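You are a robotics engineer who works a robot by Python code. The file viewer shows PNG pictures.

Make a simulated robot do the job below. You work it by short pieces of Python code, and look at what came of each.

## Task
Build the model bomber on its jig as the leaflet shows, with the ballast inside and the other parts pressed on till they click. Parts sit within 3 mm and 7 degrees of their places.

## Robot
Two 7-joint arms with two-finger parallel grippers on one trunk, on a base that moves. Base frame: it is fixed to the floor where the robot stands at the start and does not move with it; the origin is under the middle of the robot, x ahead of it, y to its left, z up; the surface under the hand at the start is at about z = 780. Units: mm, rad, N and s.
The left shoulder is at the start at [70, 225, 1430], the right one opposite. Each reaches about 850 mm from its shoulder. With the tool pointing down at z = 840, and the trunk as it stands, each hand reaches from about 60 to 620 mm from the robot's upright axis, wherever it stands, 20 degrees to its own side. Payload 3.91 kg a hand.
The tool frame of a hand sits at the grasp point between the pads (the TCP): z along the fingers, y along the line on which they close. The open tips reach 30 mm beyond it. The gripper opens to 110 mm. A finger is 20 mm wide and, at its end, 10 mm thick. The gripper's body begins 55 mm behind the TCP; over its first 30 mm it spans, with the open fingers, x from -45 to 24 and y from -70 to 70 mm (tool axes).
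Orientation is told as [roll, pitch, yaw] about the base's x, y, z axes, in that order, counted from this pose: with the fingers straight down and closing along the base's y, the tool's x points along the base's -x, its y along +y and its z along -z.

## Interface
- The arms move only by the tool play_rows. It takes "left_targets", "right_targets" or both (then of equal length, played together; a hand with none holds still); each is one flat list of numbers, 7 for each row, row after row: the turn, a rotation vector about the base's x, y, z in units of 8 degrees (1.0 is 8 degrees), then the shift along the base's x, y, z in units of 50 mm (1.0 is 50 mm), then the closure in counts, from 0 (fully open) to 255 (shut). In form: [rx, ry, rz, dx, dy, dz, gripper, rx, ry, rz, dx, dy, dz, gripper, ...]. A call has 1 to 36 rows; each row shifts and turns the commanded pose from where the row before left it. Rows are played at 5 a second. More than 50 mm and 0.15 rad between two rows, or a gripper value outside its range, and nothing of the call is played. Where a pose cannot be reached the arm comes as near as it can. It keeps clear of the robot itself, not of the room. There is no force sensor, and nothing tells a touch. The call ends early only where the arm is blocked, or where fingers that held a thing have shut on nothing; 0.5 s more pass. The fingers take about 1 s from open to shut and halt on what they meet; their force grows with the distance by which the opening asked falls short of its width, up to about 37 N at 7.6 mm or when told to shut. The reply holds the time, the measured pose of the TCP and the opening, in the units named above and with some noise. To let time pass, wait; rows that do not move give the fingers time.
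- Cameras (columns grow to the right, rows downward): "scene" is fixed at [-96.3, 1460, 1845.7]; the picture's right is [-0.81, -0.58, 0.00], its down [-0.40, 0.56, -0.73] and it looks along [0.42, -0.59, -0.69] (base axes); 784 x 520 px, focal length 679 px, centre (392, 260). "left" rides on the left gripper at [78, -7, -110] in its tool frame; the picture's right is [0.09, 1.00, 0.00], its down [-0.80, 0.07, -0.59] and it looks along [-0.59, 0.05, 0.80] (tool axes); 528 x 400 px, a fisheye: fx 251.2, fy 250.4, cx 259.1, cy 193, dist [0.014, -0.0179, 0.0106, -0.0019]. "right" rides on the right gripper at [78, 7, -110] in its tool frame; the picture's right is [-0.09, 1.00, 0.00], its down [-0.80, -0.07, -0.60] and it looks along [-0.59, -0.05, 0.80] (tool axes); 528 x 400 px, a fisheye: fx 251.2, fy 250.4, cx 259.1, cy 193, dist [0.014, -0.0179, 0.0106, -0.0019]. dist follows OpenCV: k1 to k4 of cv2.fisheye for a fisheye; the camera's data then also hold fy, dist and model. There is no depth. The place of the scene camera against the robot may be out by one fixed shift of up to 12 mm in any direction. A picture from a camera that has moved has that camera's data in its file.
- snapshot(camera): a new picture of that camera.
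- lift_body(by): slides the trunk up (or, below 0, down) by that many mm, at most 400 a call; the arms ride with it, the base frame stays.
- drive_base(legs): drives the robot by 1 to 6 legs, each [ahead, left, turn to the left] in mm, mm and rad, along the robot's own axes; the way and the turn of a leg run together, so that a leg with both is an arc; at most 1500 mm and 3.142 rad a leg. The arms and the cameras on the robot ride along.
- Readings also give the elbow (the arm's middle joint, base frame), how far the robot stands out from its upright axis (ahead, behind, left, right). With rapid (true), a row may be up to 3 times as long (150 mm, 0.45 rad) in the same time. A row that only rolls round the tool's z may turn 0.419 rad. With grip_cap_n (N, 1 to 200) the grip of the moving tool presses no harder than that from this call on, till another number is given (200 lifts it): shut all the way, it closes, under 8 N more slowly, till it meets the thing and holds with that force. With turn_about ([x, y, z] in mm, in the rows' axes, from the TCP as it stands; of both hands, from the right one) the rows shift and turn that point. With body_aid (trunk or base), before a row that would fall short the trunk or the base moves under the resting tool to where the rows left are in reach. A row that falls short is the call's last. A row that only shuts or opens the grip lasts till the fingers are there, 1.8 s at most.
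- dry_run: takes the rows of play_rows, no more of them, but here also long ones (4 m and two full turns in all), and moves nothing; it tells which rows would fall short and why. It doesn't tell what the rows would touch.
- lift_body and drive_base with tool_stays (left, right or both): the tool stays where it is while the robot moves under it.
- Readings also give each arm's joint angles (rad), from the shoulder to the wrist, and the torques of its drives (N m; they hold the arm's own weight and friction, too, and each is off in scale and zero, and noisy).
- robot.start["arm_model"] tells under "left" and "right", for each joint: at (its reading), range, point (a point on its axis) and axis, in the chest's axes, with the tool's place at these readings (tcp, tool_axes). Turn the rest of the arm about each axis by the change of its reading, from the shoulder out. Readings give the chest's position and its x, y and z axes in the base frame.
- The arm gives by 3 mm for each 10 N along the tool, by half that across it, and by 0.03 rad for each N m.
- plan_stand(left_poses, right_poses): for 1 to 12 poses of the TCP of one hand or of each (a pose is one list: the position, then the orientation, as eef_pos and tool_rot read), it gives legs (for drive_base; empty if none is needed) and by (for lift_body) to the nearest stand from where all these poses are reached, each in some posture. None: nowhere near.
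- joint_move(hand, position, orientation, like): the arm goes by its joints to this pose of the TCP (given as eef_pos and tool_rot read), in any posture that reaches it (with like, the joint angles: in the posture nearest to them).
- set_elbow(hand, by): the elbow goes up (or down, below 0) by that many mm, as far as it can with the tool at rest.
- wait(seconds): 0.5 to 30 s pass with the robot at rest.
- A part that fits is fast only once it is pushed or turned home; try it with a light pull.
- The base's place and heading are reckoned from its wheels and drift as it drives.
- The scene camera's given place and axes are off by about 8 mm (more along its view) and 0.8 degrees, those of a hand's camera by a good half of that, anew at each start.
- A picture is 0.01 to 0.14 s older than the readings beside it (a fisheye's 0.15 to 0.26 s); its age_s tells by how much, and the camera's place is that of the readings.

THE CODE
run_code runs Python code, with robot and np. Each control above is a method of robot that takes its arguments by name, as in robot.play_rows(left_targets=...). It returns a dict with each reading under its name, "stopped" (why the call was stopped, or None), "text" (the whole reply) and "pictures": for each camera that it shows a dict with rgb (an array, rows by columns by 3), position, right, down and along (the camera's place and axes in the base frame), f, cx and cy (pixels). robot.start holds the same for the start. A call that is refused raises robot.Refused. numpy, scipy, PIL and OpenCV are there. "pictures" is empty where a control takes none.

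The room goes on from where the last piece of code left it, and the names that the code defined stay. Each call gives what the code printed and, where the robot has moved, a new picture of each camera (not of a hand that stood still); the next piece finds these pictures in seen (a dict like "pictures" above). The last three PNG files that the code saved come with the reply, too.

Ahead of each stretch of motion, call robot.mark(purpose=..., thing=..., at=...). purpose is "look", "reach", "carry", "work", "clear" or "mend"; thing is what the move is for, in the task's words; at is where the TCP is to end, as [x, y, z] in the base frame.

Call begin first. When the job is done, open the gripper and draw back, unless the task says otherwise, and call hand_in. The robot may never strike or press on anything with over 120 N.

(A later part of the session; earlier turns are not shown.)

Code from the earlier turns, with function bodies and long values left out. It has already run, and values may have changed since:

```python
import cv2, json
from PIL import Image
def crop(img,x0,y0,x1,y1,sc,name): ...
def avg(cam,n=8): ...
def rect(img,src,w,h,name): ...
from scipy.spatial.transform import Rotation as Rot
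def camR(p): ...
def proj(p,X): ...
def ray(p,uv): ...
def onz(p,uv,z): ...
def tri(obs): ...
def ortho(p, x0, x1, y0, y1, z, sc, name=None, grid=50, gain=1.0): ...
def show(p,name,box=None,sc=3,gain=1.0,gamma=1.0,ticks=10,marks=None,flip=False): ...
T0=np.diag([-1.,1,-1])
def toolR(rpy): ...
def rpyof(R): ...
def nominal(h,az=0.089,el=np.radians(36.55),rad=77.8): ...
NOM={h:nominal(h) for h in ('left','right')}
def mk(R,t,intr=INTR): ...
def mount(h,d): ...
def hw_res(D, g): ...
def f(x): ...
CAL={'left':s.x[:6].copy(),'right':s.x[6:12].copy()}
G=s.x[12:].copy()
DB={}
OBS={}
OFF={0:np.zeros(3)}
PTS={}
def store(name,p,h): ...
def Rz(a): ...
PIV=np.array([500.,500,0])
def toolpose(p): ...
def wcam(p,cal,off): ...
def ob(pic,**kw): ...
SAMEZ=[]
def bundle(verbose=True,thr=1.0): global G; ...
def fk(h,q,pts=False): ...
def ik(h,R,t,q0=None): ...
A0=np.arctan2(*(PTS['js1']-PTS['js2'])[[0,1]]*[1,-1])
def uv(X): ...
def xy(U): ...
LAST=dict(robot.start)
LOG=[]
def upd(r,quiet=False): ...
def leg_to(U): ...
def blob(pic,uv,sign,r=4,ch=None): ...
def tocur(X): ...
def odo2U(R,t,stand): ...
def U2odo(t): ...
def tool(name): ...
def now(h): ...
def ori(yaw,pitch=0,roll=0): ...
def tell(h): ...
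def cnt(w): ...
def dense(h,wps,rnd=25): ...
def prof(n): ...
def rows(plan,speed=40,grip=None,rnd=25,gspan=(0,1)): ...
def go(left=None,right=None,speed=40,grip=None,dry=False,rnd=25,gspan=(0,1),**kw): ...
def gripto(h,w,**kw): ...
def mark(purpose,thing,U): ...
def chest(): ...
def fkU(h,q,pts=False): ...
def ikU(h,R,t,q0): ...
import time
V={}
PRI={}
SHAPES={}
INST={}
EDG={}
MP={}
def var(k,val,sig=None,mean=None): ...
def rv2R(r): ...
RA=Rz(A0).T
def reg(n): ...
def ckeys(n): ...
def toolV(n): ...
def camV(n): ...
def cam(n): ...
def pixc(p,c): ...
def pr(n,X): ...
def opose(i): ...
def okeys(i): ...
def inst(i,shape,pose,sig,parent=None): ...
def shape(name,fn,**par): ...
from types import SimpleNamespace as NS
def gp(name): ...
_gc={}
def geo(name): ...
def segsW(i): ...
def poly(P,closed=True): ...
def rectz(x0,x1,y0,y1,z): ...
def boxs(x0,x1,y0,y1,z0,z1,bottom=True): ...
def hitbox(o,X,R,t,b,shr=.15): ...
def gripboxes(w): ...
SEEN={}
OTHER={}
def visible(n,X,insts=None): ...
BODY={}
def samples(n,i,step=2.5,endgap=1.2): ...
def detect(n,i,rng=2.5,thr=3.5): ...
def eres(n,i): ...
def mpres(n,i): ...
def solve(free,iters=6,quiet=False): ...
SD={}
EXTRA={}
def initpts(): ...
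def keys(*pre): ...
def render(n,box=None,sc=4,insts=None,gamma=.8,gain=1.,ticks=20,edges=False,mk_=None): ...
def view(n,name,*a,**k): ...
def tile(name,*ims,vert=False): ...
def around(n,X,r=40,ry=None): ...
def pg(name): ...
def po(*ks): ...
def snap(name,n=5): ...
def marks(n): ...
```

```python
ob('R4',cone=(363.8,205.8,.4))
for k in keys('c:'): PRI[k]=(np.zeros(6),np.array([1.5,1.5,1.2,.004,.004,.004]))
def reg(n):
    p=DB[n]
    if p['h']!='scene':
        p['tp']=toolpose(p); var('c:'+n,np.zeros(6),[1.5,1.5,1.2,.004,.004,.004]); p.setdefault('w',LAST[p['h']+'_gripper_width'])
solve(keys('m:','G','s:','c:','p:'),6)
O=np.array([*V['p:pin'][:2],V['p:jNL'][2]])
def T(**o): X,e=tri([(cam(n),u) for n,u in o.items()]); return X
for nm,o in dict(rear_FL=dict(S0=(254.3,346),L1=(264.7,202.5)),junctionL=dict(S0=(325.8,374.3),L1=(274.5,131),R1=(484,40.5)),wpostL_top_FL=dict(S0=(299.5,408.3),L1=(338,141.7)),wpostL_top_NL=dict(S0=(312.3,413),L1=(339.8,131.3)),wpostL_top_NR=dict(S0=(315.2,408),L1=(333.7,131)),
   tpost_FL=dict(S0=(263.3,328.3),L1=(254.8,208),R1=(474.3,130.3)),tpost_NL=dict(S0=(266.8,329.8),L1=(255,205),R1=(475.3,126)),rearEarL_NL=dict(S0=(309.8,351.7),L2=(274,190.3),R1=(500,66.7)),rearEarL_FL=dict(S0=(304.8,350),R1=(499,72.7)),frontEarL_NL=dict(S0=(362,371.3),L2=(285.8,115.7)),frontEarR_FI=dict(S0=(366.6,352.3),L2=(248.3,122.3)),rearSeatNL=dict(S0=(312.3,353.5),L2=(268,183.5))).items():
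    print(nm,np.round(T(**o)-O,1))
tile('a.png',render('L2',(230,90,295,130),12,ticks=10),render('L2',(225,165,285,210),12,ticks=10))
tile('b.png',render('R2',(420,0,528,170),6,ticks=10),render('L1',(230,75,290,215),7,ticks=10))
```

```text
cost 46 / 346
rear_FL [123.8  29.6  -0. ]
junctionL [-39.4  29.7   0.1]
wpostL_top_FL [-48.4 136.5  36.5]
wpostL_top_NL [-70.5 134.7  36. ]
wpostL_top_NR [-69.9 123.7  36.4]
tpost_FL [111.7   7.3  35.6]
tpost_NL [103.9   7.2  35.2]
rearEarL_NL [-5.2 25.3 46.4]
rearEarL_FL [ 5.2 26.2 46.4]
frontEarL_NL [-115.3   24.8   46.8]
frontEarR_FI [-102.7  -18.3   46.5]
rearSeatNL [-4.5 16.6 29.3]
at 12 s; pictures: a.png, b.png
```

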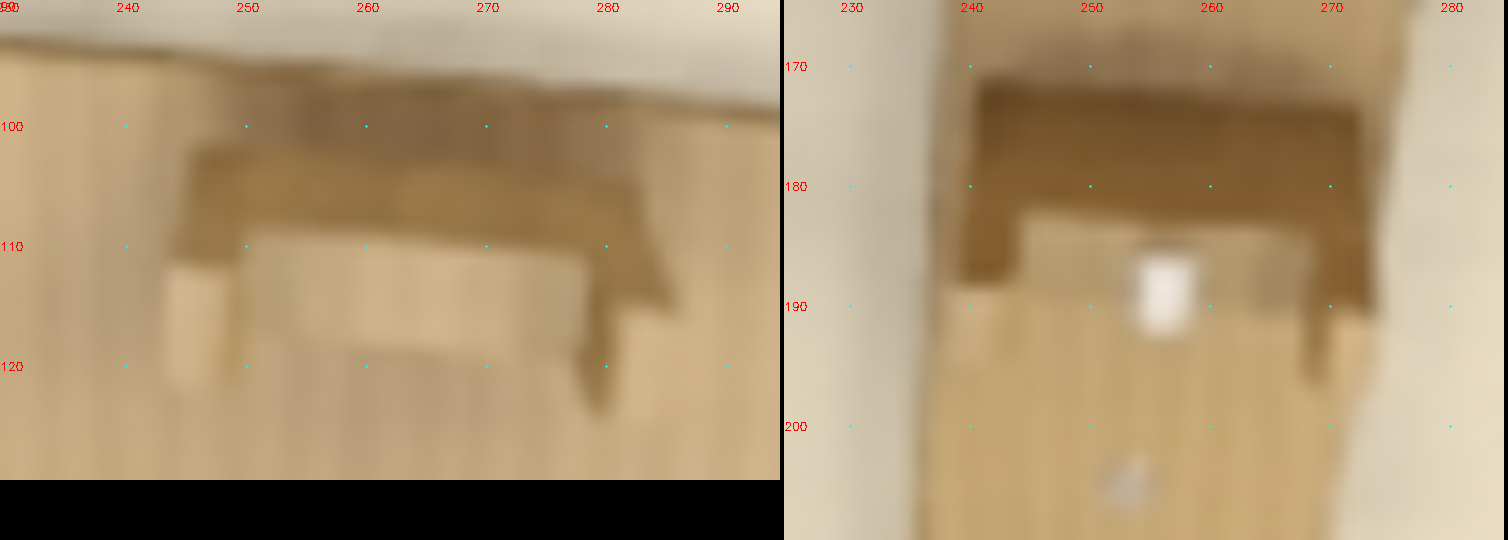

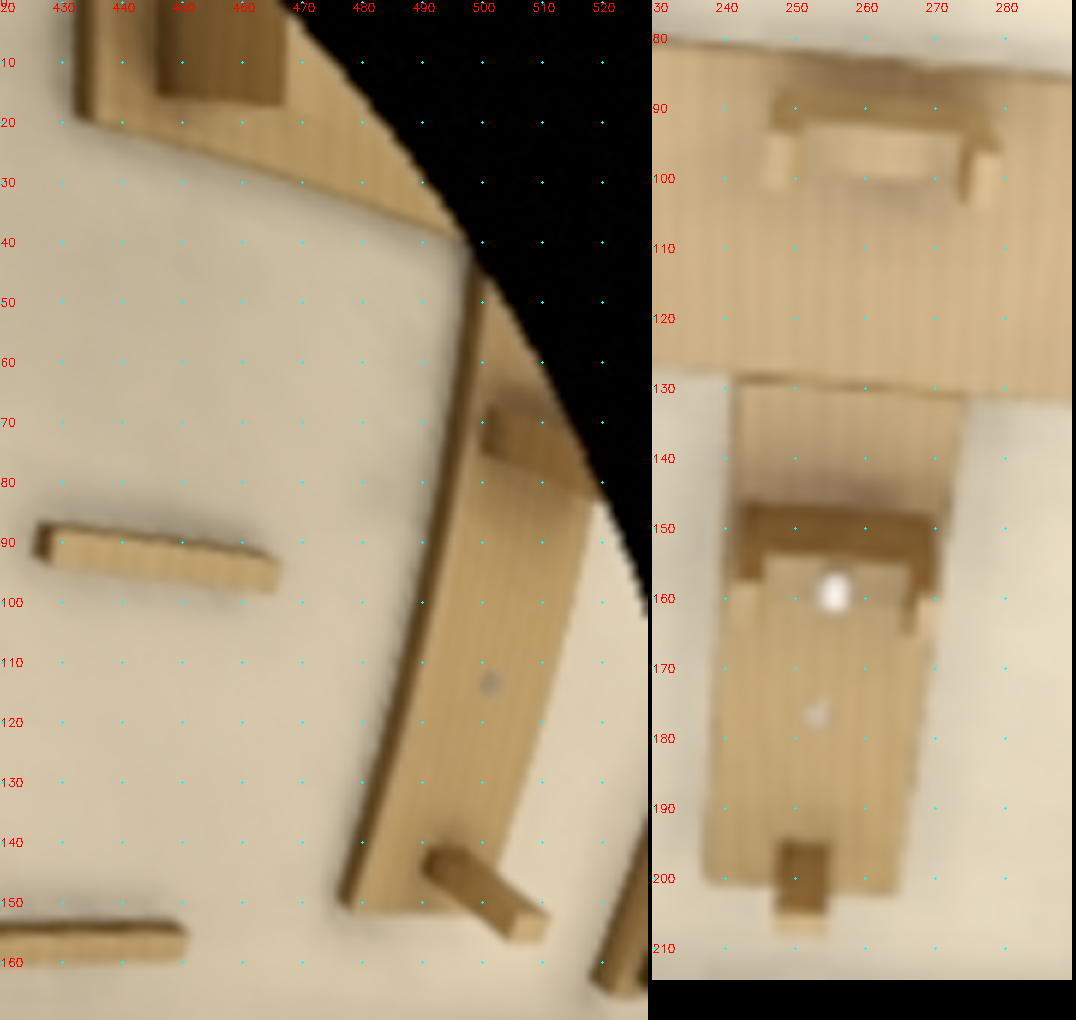

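```python
def f_jig(g):
    s=[];b=[]
    out=[(g.x0,-g.W),(g.x0,g.W),(g.x1,g.W),(g.x1,g.w),(g.x2,g.w),(g.x2,-g.w),(g.x1,-g.w),(g.x1,-g.W)]
    s+=poly([(x,y,0) for x,y in out])+poly([(x,y,-g.th) for x,y in out]); b+=[(g.x0,g.x1,-g.W,g.W,-g.th-1,0),(g.x1-1,g.x2,-g.w,g.w,-g.th-1,0)]
    for xc,yi,yo,zs in ((g.xf,g.fi,g.fo,g.zf),(0,g.ri,g.ro,g.zr)):
        prof_=[(-yo,0),(-yo,g.ze),(-yi,g.ze),(-yi,zs),(yi,zs),(yi,g.ze),(yo,g.ze),(yo,0)]
        for x in (xc-g.ct,xc+g.ct): s+=poly([(x,y,z) for y,z in prof_])
        s+=[((xc-g.ct,y,z),(xc+g.ct,y,z)) for y,z in prof_]
        b+=[(xc-g.ct,xc+g.ct,-yo,yo,-1,zs),(xc-g.ct,xc+g.ct,yi,yo,-1,g.ze),(xc-g.ct,xc+g.ct,-yo,-yi,-1,g.ze)]
    for q in ((g.tx0,g.tx1,-g.tw,g.tw,0,g.tz),(g.px0,g.px1,g.py0,g.py1,0,g.pz),(g.px0,g.px1,-g.py1,-g.py0,0,g.pz),(-g.kl,g.kl,-g.kw,g.kw,g.zr,g.kz)):
        s+=boxs(*q); b.append(q[:4]+(q[4]-1,q[5]))
    return s,b
shape('jig',f_jig,x0=-124,x1=-39.5,x2=124,W=149.3,w=29.8,th=(6,1),xf=-109,ct=(6,1),fi=(17.7,1),fo=(25.5,1),zf=30,ri=(17.7,1),ro=(25.5,1),zr=30,ze=46.5,tx0=104,tx1=112,tw=(7.5,1),tz=35.5,px0=-70.3,px1=-48,py0=124,py1=135.5,pz=36.3,kl=(4.5,1),kw=(3,1),kz=(36,2))
inst('jig','jig',[*O,0,0,0],[10,10,10,1e-4,1e-4,.02])
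def f_belly(g):
    s=[];b=[]
    aft=[(0,g.w0),(25,g.w25),(50,g.w50),(75,g.w75),(g.xt0,g.w100)]
    s+=poly([(x,y,0) for x,y in aft]+[(x,-y,0) for x,y in aft[::-1]])
    nose=[(g.xn,g.wn),(-100,g.wn100),(-115,g.wn115),(-130,g.wn130),(-142,g.wn142),(g.xN,.5)]
    s+=poly([(x,y,0) for x,y in nose]+[(x,-y,0) for x,y in nose[::-1]])
    tl=[(g.xt1,g.wt1),(160,g.wt2),(g.xT,g.wT)]
    s+=poly([(x,y,0) for x,y in tl]+[(x,-y,0) for x,y in tl[::-1]])
    s+=rectz(g.xn,0,-g.wf,g.wf,g.zf)
    s+=poly([(g.xt0,g.wq0,g.zq),(g.xt1,g.wq1,g.zq),(g.xt1,-g.wq1,g.zq),(g.xt0,-g.wq0,g.zq)])
    for q in ((g.ax-g.al,g.ax+g.al,-g.aw,g.aw,g.zf,g.az),(g.bx-g.bl,g.bx+g.bl,-g.bw,g.bw,0,g.bz),(g.cx-g.cl,g.cx+g.cl,-g.cw,g.cw,g.zq,g.cz)):
        s+=boxs(*q); b.append(q[:4]+(q[4]-1,q[5]))
    s+=rectz(g.kx-g.kl,g.kx+g.kl,-g.kw,g.kw,0)
    for (xa,ya),(xb,yb) in list(zip(aft,aft[1:]))+list(zip(tl,tl[1:]))+list(zip(nose[1:],nose)): w=min(ya,yb); b.append((xa-.2*(xa not in(0,g.xt1)),xb+.2*(xb not in(g.xn,g.xt0)),-w,w,-7,0))
    b+=[(-110,60,-g.wf+1,g.wf-1,-15,g.zf),(g.xt0-1,g.xt1+1,-g.wq1,g.wq1,-9,g.zq)]
    return s,b
shape('belly',f_belly,w0=(16.9,1),w25=(16.6,1),w50=(15.6,1),w75=(14.1,1),w100=(12,1),xt0=103.5,xt1=147,xT=168,wt1=(9,1),wt2=(7.5,1),wT=(4,1),xn=-76,wn=(16.9,1),wn100=(15.5,1.5),wn115=(13.5,1.5),wn130=(9.5,1.5),wn142=(4,1.5),xN=-146,wf=(13.3,1),zf=(-11,2),wq0=(11.6,1),wq1=(8.6,1),zq=(-3.5,1),
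      ax=-38,al=(6.7,1),aw=(3.5,1),az=(0,2),bx=46,bl=(6,1),bw=(2.5,1),bz=(5,1.5),cx=125,cl=(6,1),cw=(2.5,1),cz=(3,2),kx=-104,kl=(11,2),kw=(5.5,1))
inst('belly0','belly',[805.5,68.4,793,0,0,np.pi/2],[10,10,10,.02,.02,.05])
for n in ('S0','L0','L1','L2','R1','R2'): SEEN[n]=['jig']
for n in ('S0','R1','R2','R3','R4'): SEEN.setdefault(n,[]).append('belly0')
def fit(pics,free,rngs=(2.5,1.8,1.3),insts=None,quiet=False):
    for r_ in rngs:
        for n in pics:
            for i in SEEN[n]:
                if insts is None or i in insts: detect(n,i,r_)
        solve(free,3,quiet=quiet or r_!=rngs[-1])
t=time.time(); fit(list(SEEN),keys('m:','G','s:','c:','p:','o:','g:'),(2.5,2,1.5,1.2)); print(time.time()-t)
pg('jig');pg('belly');po(*keys('m:','o:','c:'))
view('R3','a.png',(0,50,250,185),6,ticks=0)
tile('b.png',render('R1',(20,140,160,190),10,ticks=0),render('R2',(0,170,140,215),10,ticks=0),vert=True)
tile('c.png',render('L2',(200,85,310,225),6,ticks=0),render('S0',(245,295,415,450),5,ticks=0))
```

```text
cost 688 / 2796
2.2814176082611084
jig {'x0': (-124.31, 0.29), 'x1': (-39.68, 0.14), 'x2': (124.12, 0.34), 'W': (149.38, 0.32), 'w': (29.77, 0.09), 'th': (6.93, 0.14), 'xf': (-109.32, 0.28), 'ct': (5.84, 0.07), 'fi': (18.79, 0.18), 'fo': (24.75, 0.17), 'zf': (30.74, 0.49), 'ri': (18.21, 0.21), 'ro': (24.73, 0.16), 'zr': (31.24, 0.3), 'ze': (47.18, 0.3), 'tx0': (103.96, 0.29), 'tx1': (111.47, 0.33), 'tw': (7.71, 0.22), 'tz': (35.75, 0.37), 'px0': (-73.37, 0.24), 'px1': (-48.28, 0.2), 'py0': (123.85, 0.29), 'py1': (135.39, 0.31), 'pz': (36.62, 0.25), 'kl': (5.61, 0.3), 'kw': (2.72, 0.25), 'kz': (38.24, 0.47)}
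belly {'w0': (17.13, 0.15), 'w25': (16.83, 0.12), 'w50': (15.88, 0.11), 'w75': (14.53, 0.12), 'w100': (12.7, 0.14), 'xt0': (102.23, 0.31), 'xt1': (147.38, 0.43), 'xT': (168.76, 0.52), 'wt1': (9.58, 0.3), 'wt2': (7.59, 0.28), 'wT': (4.18, 0.41), 'xn': (-79.63, 0.45), 'wn': (17.26, 0.84), 'wn100': (15.77, 0.89), 'wn115': (14.41, 0.91), 'wn130': (11.24, 1.01), 'wn142': (4.29, 1.23), 'xN': (-146.0, 3.0), 'wf': (13.71, 0.08), 'zf': (-10.66, 0.18), 'wq0': (11.9, 0.12), 'wq1': (8.68, 0.12), 'zq': (-4.08, 0.14), 'ax': (-39.62, 0.35), 'al': (7.41, 0.29), 'aw': (4.12, 0.13), 'az': (4.4, 0.32), 'bx': (45.78, 0.28), 'bl': (5.32, 0.23), 'bw': (2.08, 0.11), 'bz': (3.54, 0.36), 'cx': (124.98, 0.48), 'cl': (6.01, 0.33), 'cw': (2.04, 0.12), 'cz': (4.39, 0.32), 'kx': (-104.24, 0.93), 'kl': (10.45, 0.76), 'kw': (5.18, 0.43)}
m:left [ 4.49 -2.31 -5.24 -0.17  0.02 -0.23] sd [0.35 0.34 0.59 0.09 0.12 0.1 ]
m:right [-1.46 -0.19  3.61 -0.19 -0.11 -0.06] sd [0.32 0.25 0.58 0.08 0.11 0.09]
m:scene [-2.61 -0.06 -7.23  0.39  0.03  0.39] sd [3.83 3.14 2.69 0.07 0.09 0.16]
c:L0 [ 0.31 -0.4  -0.01 -0.09 -0.21 -0.08] sd [1.24 1.25 0.88 0.11 0.14 0.16]
c:R0 [-0.2   0.4   0.19 -0.12 -0.03  0.05] sd [1.27 1.26 1.06 0.14 0.17 0.16]
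c:L1 [ 0.08  0.41 -0.9  -0.11  0.03  0.13] sd [0.93 0.92 0.65 0.11 0.14 0.12]
c:R1 [ 0.04 -0.12 -0.83 -0.01  0.08  0.14] sd [0.73 0.7  0.51 0.09 0.13 0.1 ]
c:L2 [ 0.15 -0.35  1.31 -0.02 -0.01  0.05] sd [0.89 0.89 0.58 0.1  0.14 0.12]
c:R2 [ 0.49  0.67  1.55  0.15 -0.06  0.08] sd [0.68 0.68 0.51 0.08 0.13 0.1 ]
c:R3 [-0.33 -1.12 -0.26  0.07  0.01  0.08] sd [0.75 0.78 0.57 0.11 0.17 0.1 ]
c:L3 [0. 0. 0. 0. 0. 0.] sd [1.5  1.5  1.2  0.23 0.23 0.23]
c:R3b [0. 0. 0. 0. 0. 0.] sd [1.5  1.5  1.2  0.23 0.23 0.23]
c:R4 [-0.45  0.5  -0.98 -0.17 -0.04 -0.36] sd [0.89 0.97 0.63 0.18 0.17 0.11]
o:jig [661.97 770.75 785.81  -0.     0.    -0.11] sd [2.08 1.77 0.95 0.01 0.01 0.16]
o:belly0 [803.68  68.79 793.16   0.72   0.17  89.75] sd [1.7  1.7  0.96 0.32 0.12 0.17]
at 12 s; pictures: a.png, b.png, c.png
```

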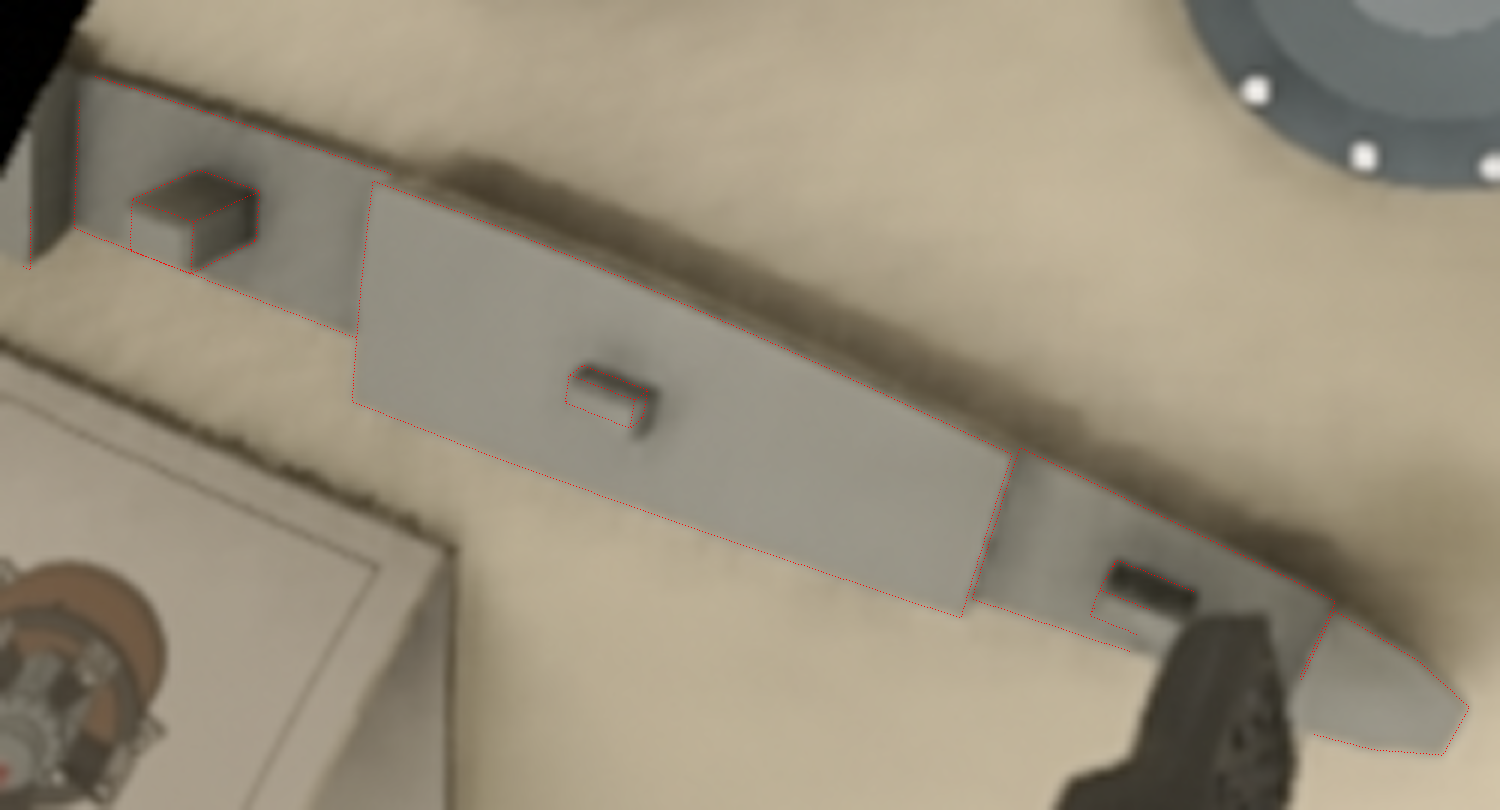

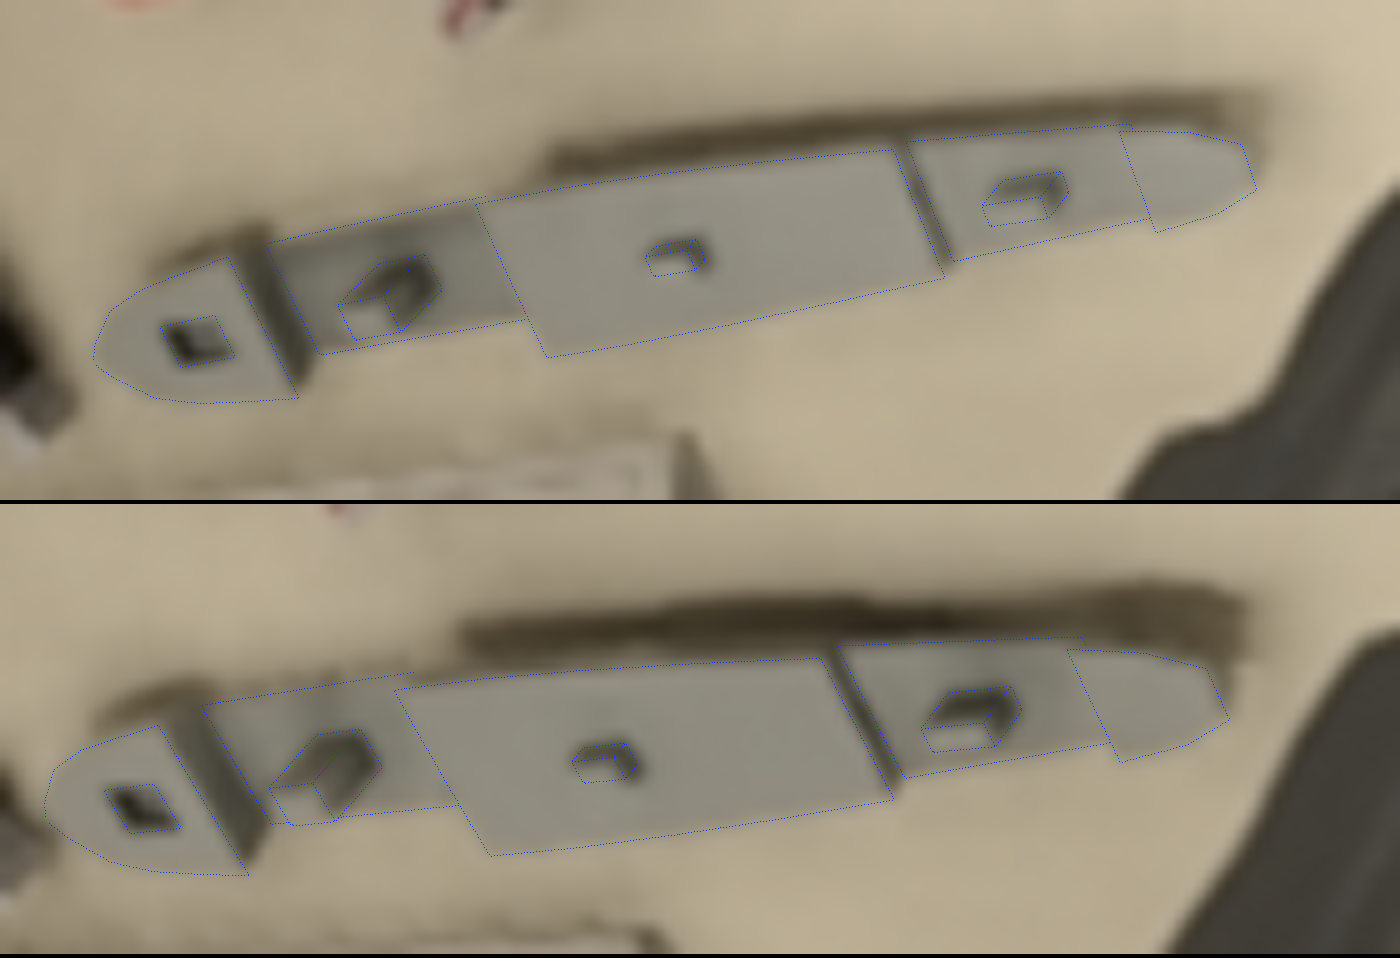

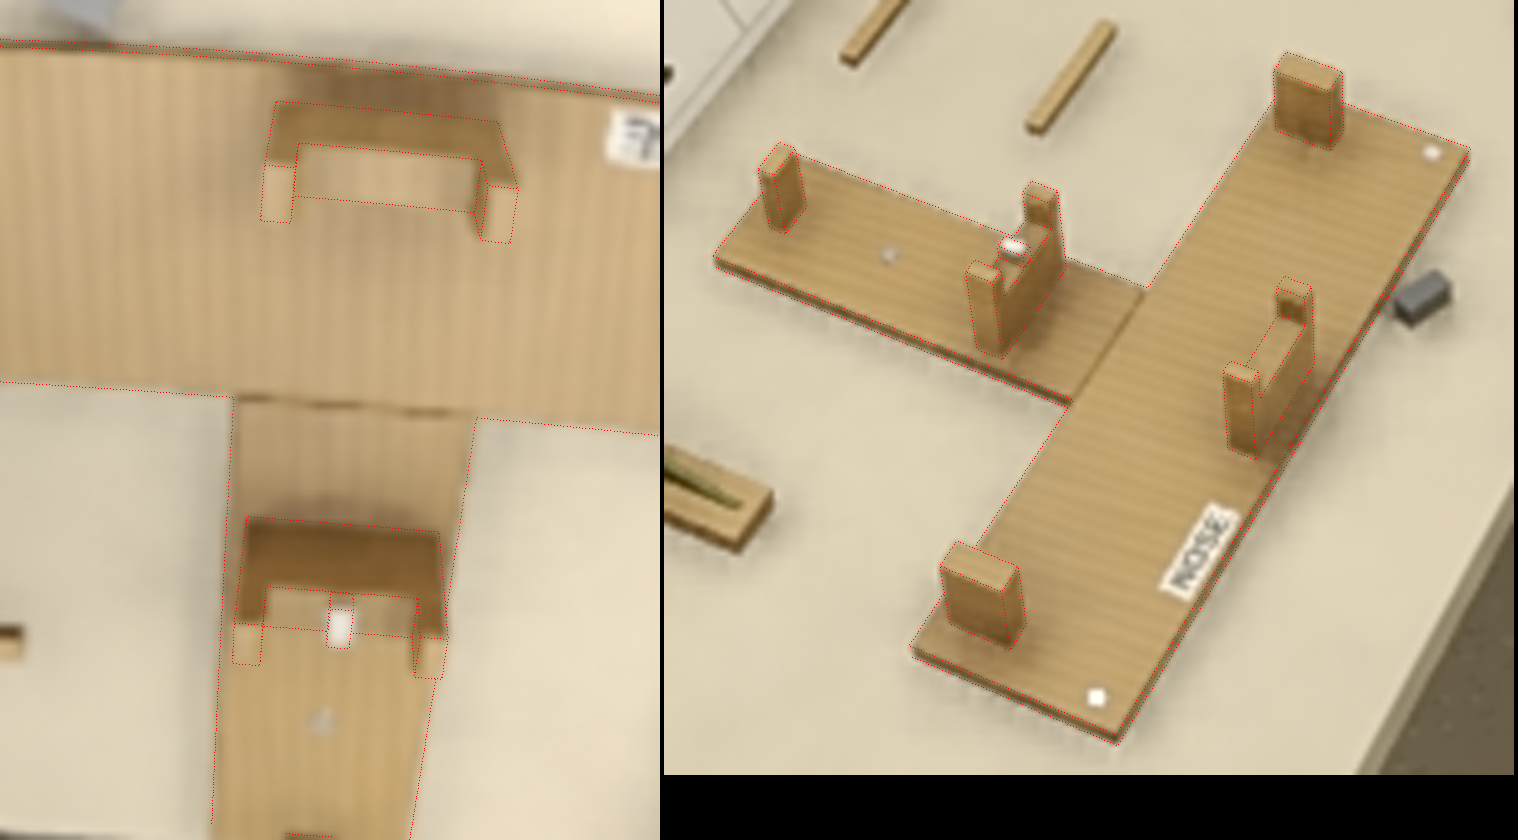

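```python
def aim(pic,t,R,k=1.):
    c=V['c:'+pic]*k; return (np.array(t,float)-c[:3],rv2R(-c[3:])@R)
Rb,tb=opose('belly0'); P=Rb@[43,0,0]+tb; P[2]=813.3; print(P)
mark('reach','lower fuselage (belly) of the model bomber',P)
go(right=[aim('R4',P+[0,2,22],ori(89.8),.7),aim('R4',P,ori(89.8),.7)],speed=20,rnd=10)
snap('R5'); SEEN['R5']=['belly0']; fit(['R5'],['c:R5'],(4,2.5,1.5)); po('c:R5')
Rt,tt=toolV('R5'); print('TCP in belly',Rb.T@(tt-tb),np.degrees(rpyof(Rb.T@Rt)))
view('R5','a.png',(130,0,400,245),4,ticks=0)
```

```text
[803.866 111.794 813.3  ]
right U pos [805.39 112.31 813.74] rpy [ 0.04 -0.26 90.32] w 56.3 q [0.337, 0.178, 0.129, 1.098, -0.848, -1.398, -0.918] tau [14.51, 2.99, 1.71, 8.86, -0.05, 0.02, 0.02]
cost 65 / 233
c:R5 [-0.67 -1.62 -0.94  0.09  0.2   0.14] sd [0.08 0.08 0.19 0.18 0.18 0.04]
TCP in belly [41.839 -0.611 19.772] [-0.47  -0.507  0.705]
at 13 s; pictures: scene, right, a.png
```

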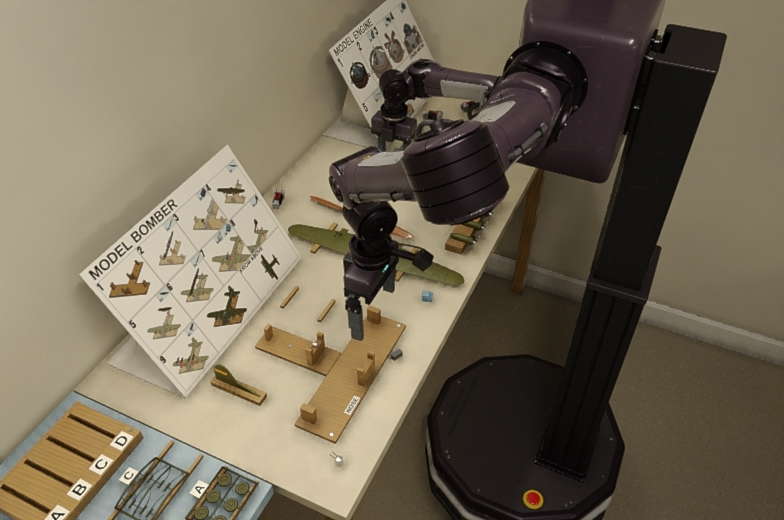

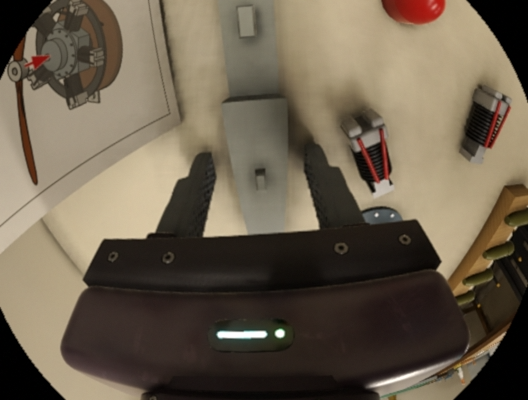

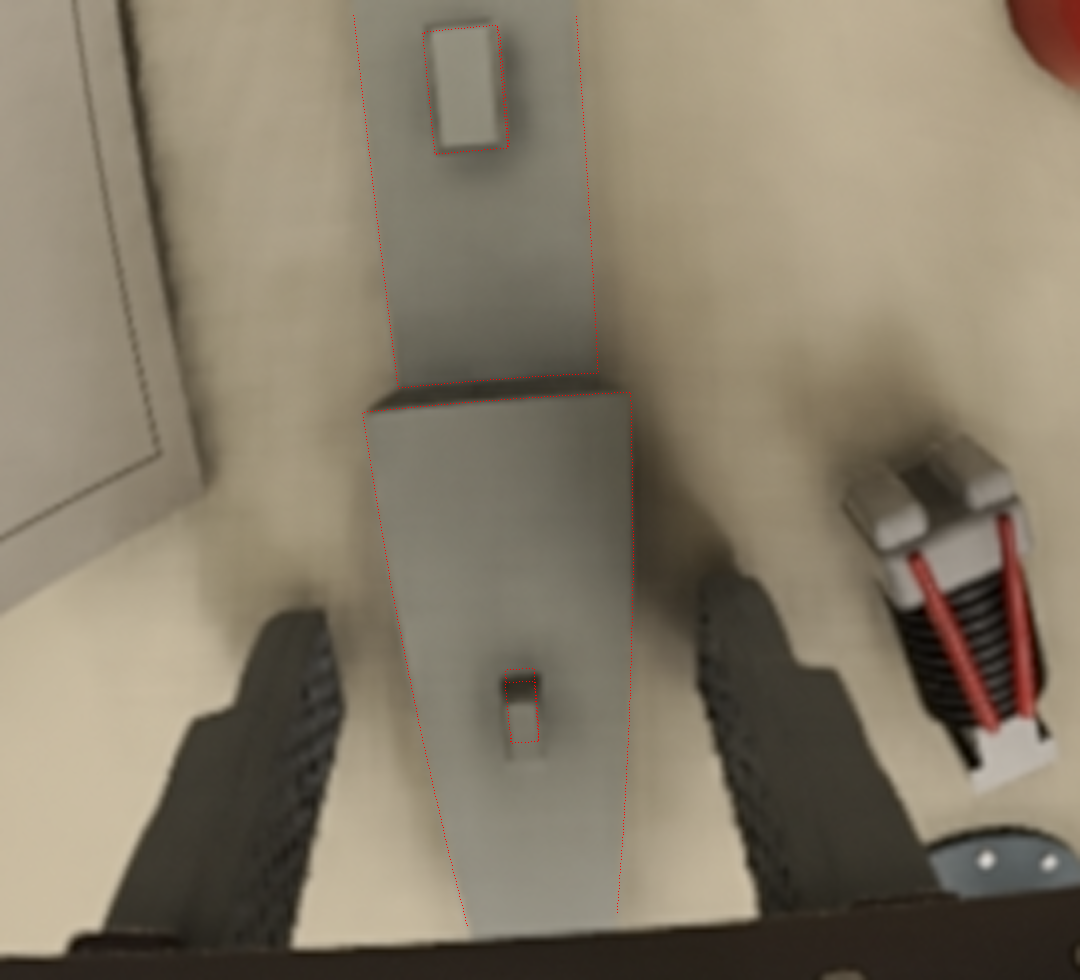

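```python
gripto('right',0,grip_cap_n=30)
mark('carry','lower fuselage (belly) to the jig',(683,771,853))
r=upd(robot.lift_body(by=95)); tell('right')
snap('R6')
view('R6','a.png',(130,0,400,245),4,ticks=0)
go(right=[((683,471,930),ori(0))],dry=True)
go(right=[((700,400,925),ori(5)),((683,471,985),ori(0))],dry=True)
go(right=[((700,400,925),ori(5)),((683,471,985),ori(0,0,20))],dry=True)
```

```text
right U pos [804.69 110.78 812.83] rpy [ 0.27  0.03 90.38] w 30.0 q [0.34, 0.178, 0.126, 1.096, -0.846, -1.401, -0.916] tau [14.59, 2.34, 1.82, 8.47, -0.15, -0.16, 0.06]
right U pos [805.09 111.69 907.95] rpy [ 0.24 -0.06 90.38] w 30.0 q [0.339, 0.176, 0.127, 1.096, -0.843, -1.403, -0.923] tau [14.44, 2.51, 1.38, 8.72, 0.04, -0.1, 0.05]
15 every row is in reach
16 every row is in reach
17 every row is in reach
at 16 s; pictures: scene, right, left, a.png
```

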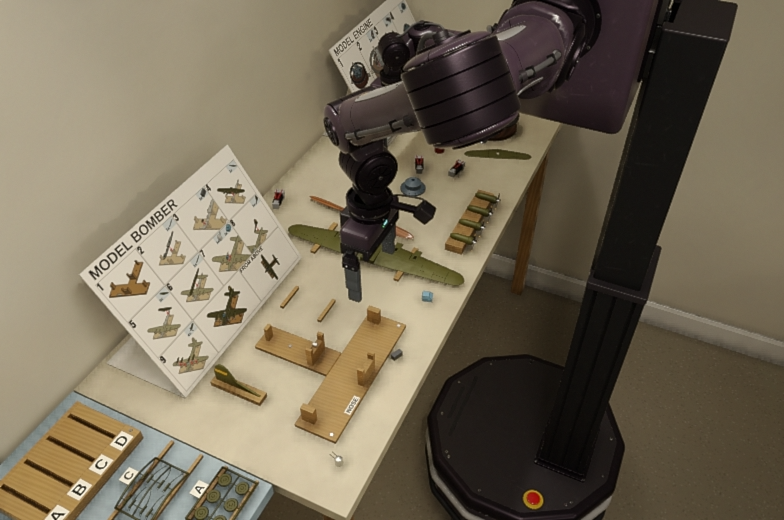

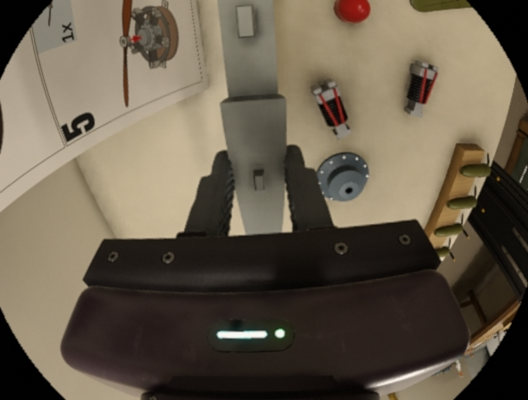

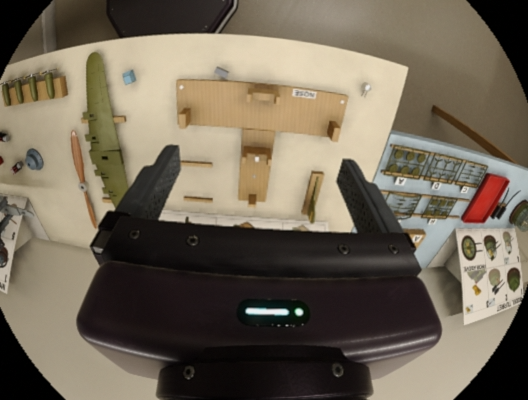

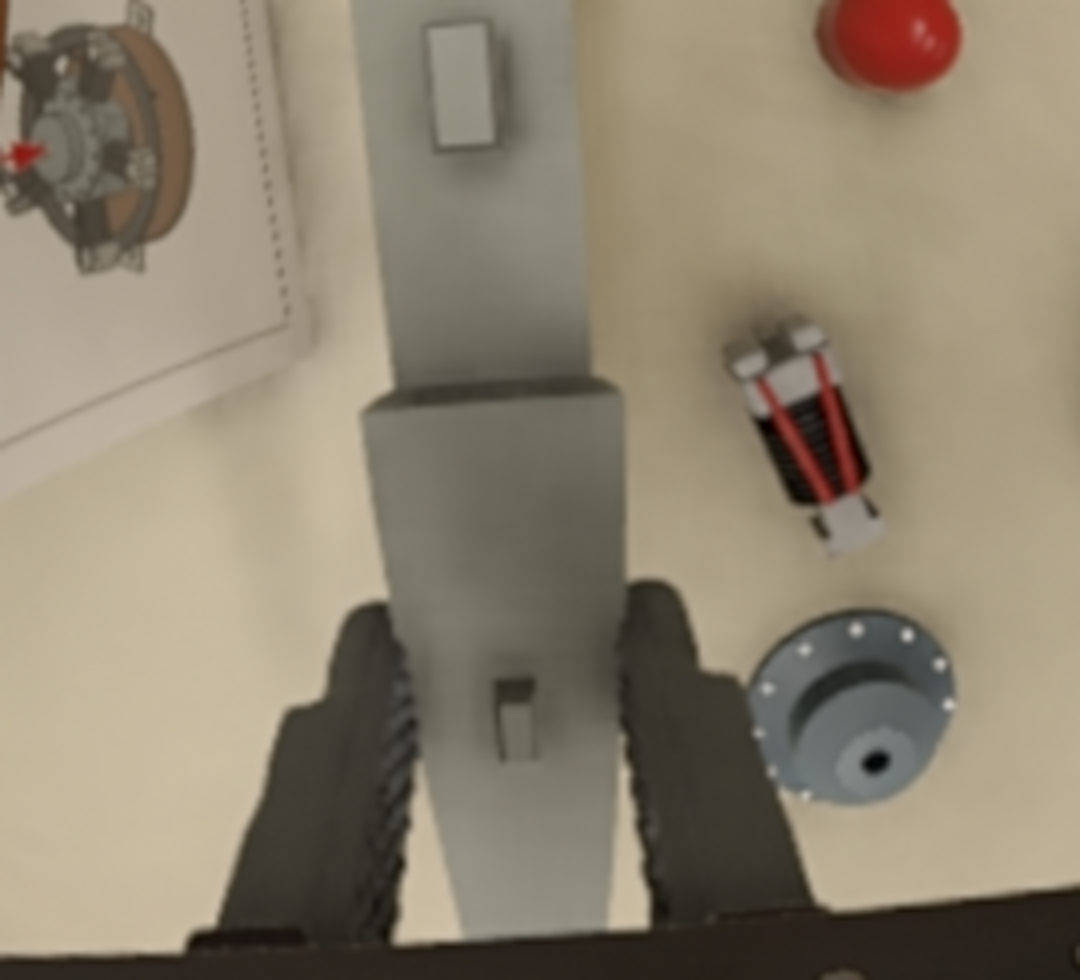

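```python
go(right=[((700,400,925),ori(5)),((683,471,960),ori(0))])
lg=leg_to((285,705)); print(lg)
r=upd(robot.drive_base(legs=[lg])); print(r['text'])
STAND=2; OFF[2]=OFF[1].copy(); var('s:2',OFF[1],[15,15,.02])
tell('right');tell('left')
upd(robot.wait(seconds=.5))
tell('right');tell('left')
snap('R7');snap('L7');snap('S7')
```

```text
right U pos [681.76 471.83 961.46] rpy [-0.13 -0.18 -0.31] w 30.0 q [0.155, -0.124, -0.771, 1.449, 0.201, -1.646, 0.583] tau [9.54, -7.27, 0.5, 9.31, -0.04, -0.14, 0.02]
[-2.842514558127423, 297.83043344190173, 0.0]
time: 22.4
left_eef_pos: [330.5, 1149.9, 1093.0]
left_tool_rot: [-0.001, 0.002, 0.188]
left_gripper_width: 109.9
left_joint angles: [0.175, 1.887, -0.705, 2.4, -0.988, -0.145, 2.217]
left_joint torques: [4.76, 10.43, 5.53, -0.24, 0.19, -0.01, -0.01]
left_elbow: [121.6, 1266.1, 1516.8]
right_eef_pos: [525.9, 888.5, 961.1]
right_tool_rot: [-0.002, -0.003, 0.185]
right_gripper_width: 30.0
right_joint angles: [0.154, -0.122, -0.77, 1.452, 0.199, -1.646, 0.581]
right_joint torques: [10.48, -8.8, 0.11, 9.08, 0.03, 0.05, 0.03]
right_elbow: [303.4, 600.2, 1142.5]
trunk travel left (down, up): [-930.0, 10.0]
robot x, y, heading: [147.8, 747.0, 0.194]
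stands out: [450.0, 265.0, 591.0, 285.0]
chest position: [149.0, 748.7, 1435.6]
chest axes: [[0.9823, 0.1871, -0.0024], [-0.1871, 0.9823, -0.0005], [0.0022, 0.001, 1.0]]
right U pos [676.86 770.27 960.86] rpy [-0.08 -0.19 -0.36] w 30.0 q [0.154, -0.122, -0.77, 1.452, 0.199, -1.646, 0.581] tau [10.48, -8.8, 0.11, 9.08, 0.03, 0.05, 0.03]
left U pos [ 533.72 1063.41 1093.52] rpy [-0.03  0.13 -0.27] w 109.9 q [0.175, 1.887, -0.705, 2.4, -0.988, -0.145, 2.217] tau [4.76, 10.43, 5.53, -0.24, 0.19, -0.01, -0.01]
right U pos [677.54 771.62 960.42] rpy [-0.24 -0.21 -0.4 ] w 30.0 q [0.155, -0.124, -0.771, 1.45, 0.199, -1.646, 0.583] tau [9.99, -7.37, 0.6, 9.55, -0.13, 0.0, -0.05]
left U pos [ 534.25 1067.07 1092.96] rpy [-0.14  0.24 -0.26] w 109.9 q [0.175, 1.888, -0.707, 2.4, -0.986, -0.143, 2.215] tau [5.12, 9.53, 6.11, 0.28, 0.14, -0.2, 0.02]
at 23 s; pictures: scene, right, left
```

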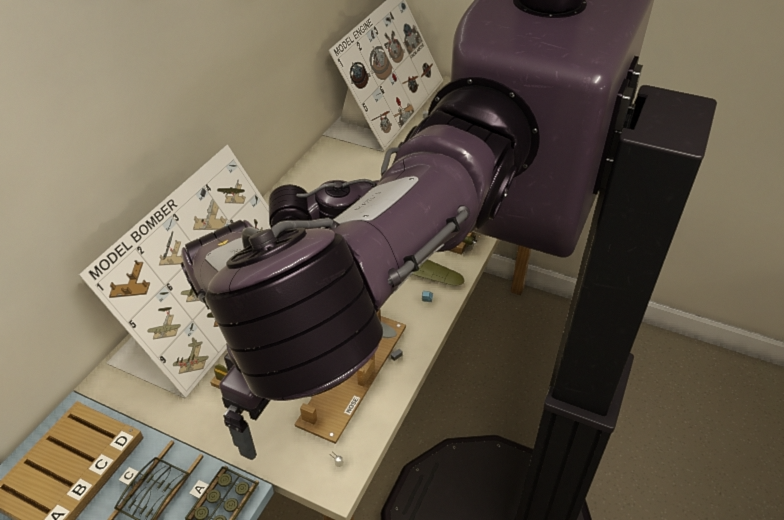

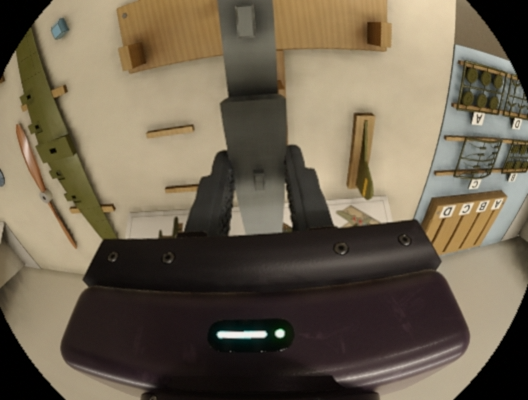

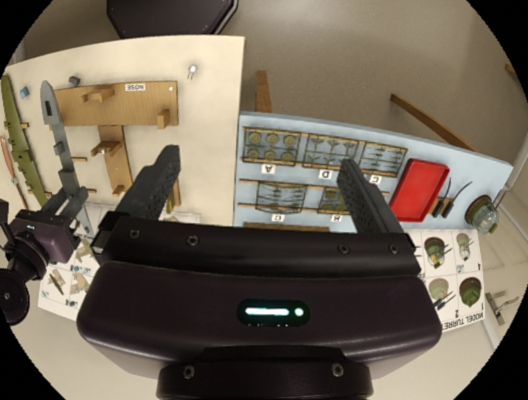

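```python
def tenon(x,l,w,z0,z1,c=.8,y=0):
    return boxs(x-l,x+l,y-w,y+w,z0,z1-c*1.3)[4:]+rectz(x-l+c,x+l-c,y-w+c,y+w-c,z1)
_fb=f_belly
def f_belly2(g):
    s,b=_fb(g); n=len(s); s=s[:n-4-36]+s[n-4:]
    s+=tenon(g.ax,g.al,g.aw,g.zf,g.az)+tenon(g.bx,g.bl,g.bw,0,g.bz)+tenon(g.cx,g.cl,g.cw,g.zq,g.cz)
    return s,b
SHAPES['belly']=(f_belly2,SHAPES['belly'][1])
def setg(name,**kw):
    for k,v in kw.items():
        j=SHAPES[name][1].index(k); val=v[0] if isinstance(v,tuple) else v; V['g:'+name][j]=val; PRI['g:'+name][0][j]=val
        if isinstance(v,tuple): PRI['g:'+name][1][j]=v[1]
def f_belly3(g):
    s,b=f_belly2(g); b=[(q[0]+.7,q[1]-.7,q[2]+.7,q[3]-.7,q[4],q[5]) for q in b[:3]]+[q[:5]+(q[5]-1,) for q in b[:3]]+b[3:]; return s,b
SHAPES['belly']=(f_belly3,SHAPES['belly'][1])
setg('belly',bx=47,bl=6.3,bw=2.7,bz=5.3,al=7.7,aw=4.6,az=5,cz=5.3,cw=2.6,cl=6.4,cx=125.5)
def relpose(Ra,ta,Rb,tb):
    R=Ra.T@Rb; t=Ra.T@(tb-ta); yaw=np.arctan2(R[1,0]-R[0,1],R[0,0]+R[1,1]); r=Rot.from_matrix(Rz(-yaw)@R).as_rotvec(); return np.r_[t,r[0],r[1],yaw]
def opose(i):
    o=V['o:'+i]; R=Rz(o[5])@rv2R([o[3],o[4],0]); t=o[:3]; par=INST[i][1]
    if par:
        if par.startswith('t:'): Rp,tp=toolV(par[2:]); Rp=Rp@T0
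        else: Rp,tp=opose(par)
        R,t=Rp@R,Rp@t+tp
    return R,t
def handF(n): R,t=toolV(n); return R@T0,t
inst('belly7','belly',relpose(*handF('R5'),*opose('belly0'))*[1,0,1,1,1,0],[3,1,3,.05,.03,.02],'t:R7')
inst('belly6','belly',V['o:belly7'],[3,1,3,.05,.03,.02],'t:R6')
SEEN['R7']=['jig','belly7'];SEEN['L7']=['jig','belly7'];OTHER['L7']=['R7'];SEEN['R6']=['belly6']
ob('R6',cone=blob('R6',(348.5,190.3),-1,5))
for k in list(EDG):
    if k[1]=='belly0': detect(*k,1.5)
fit(['R7','L7','R6'],['s:2','c:R7','c:L7','c:R6','o:belly7','o:belly6'],(6,4,2.5,1.5))
fit(list(SEEN),keys('m:','G','s:','c:','p:','o:','g:'),(1.8,1.3,1.2))
pg('belly');po('c:R7','c:L7','o:belly7','o:belly6','o:jig');print(V['s:2'])
view('L7','a.png',(0,50,260,250),5,ticks=0);view('R7','b.png',(100,0,420,245),4,ticks=0)
print(tri([(cam('S0'),(271,485)),(cam('L1'),(392,131)),(cam('L7'),(240,112))]))
def frame(z,x):
    z=np.array(z,float);z/=np.linalg.norm(z);x=np.array(x,float);x-=z*(x@z);x/=np.linalg.norm(x);return np.array([x,np.cross(z,x),z]).T
def obs_pose(campos,head,down,h='left'):
    a,d=np.radians([head,down]); R=frame([np.cos(a)*np.cos(d),np.sin(a)*np.cos(d),-np.sin(d)],[0,0,-1]); return np.array(campos,float)-R@(NOM[h][1]+V['m:'+h][:3]),R
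w=obs_pose((660,1030,848),-90,15); print(w[0]); go(left=[w],dry=True)
```

```text
cost 369 / 972
cost 955 / 3995
belly {'w0': (16.99, 0.07), 'w25': (16.81, 0.07), 'w50': (15.89, 0.09), 'w75': (14.46, 0.08), 'w100': (12.64, 0.12), 'xt0': (102.22, 0.26), 'xt1': (147.31, 0.35), 'xT': (168.69, 0.44), 'wt1': (9.6, 0.3), 'wt2': (7.54, 0.27), 'wT': (4.13, 0.41), 'xn': (-80.11, 0.3), 'wn': (17.11, 0.58), 'wn100': (15.89, 0.52), 'wn115': (14.59, 0.55), 'wn130': (12.04, 0.62), 'wn142': (5.19, 0.84), 'xN': (-147.0, 1.89), 'wf': (13.69, 0.05), 'zf': (-10.82, 0.12), 'wq0': (11.87, 0.11), 'wq1': (8.67, 0.12), 'zq': (-4.09, 0.13), 'ax': (-40.23, 0.12), 'al': (7.83, 0.05), 'aw': (4.02, 0.03), 'az': (6.0, 0.24), 'bx': (47.5, 0.17), 'bl': (5.86, 0.11), 'bw': (2.83, 0.05), 'bz': (5.86, 0.22), 'cx': (125.07, 0.4), 'cl': (5.99, 0.3), 'cw': (2.29, 0.11), 'cz': (3.84, 0.34), 'kx': (-104.55, 0.48), 'kl': (10.89, 0.41), 'kw': (5.09, 0.27)}
c:R7 [-0.76  1.16  0.42  0.05  0.1  -0.02] sd [1.16 1.13 0.5  0.11 0.14 0.16]
c:L7 [ 0.78 -1.2  -0.72  0.02 -0.03  0.06] sd [1.16 1.13 0.79 0.13 0.14 0.16]
o:belly7 [-41.91   0.6  -19.38   0.66   0.13  -0.91] sd [0.21 0.13 0.64 0.22 0.18 0.09]
o:belly6 [-41.89   0.58 -19.47   0.49   0.19  -1.  ] sd [0.21 0.13 0.65 0.23 0.29 0.09]
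o:jig [661.72 770.56 786.16  -0.    -0.    -0.1 ] sd [2.02 1.65 0.83 0.01 0.01 0.16]
[-2.72  -9.715 -0.002]
(array([ 594.317, 1033.143,  776.52 ]), [array([2.2, 0.9]), array([-0.2,  1.3]), array([0.3, 0.8])])
[669.241 897.487 897.379]
18 every row is in reach
at 23 s; pictures: scene, a.png, b.png
```

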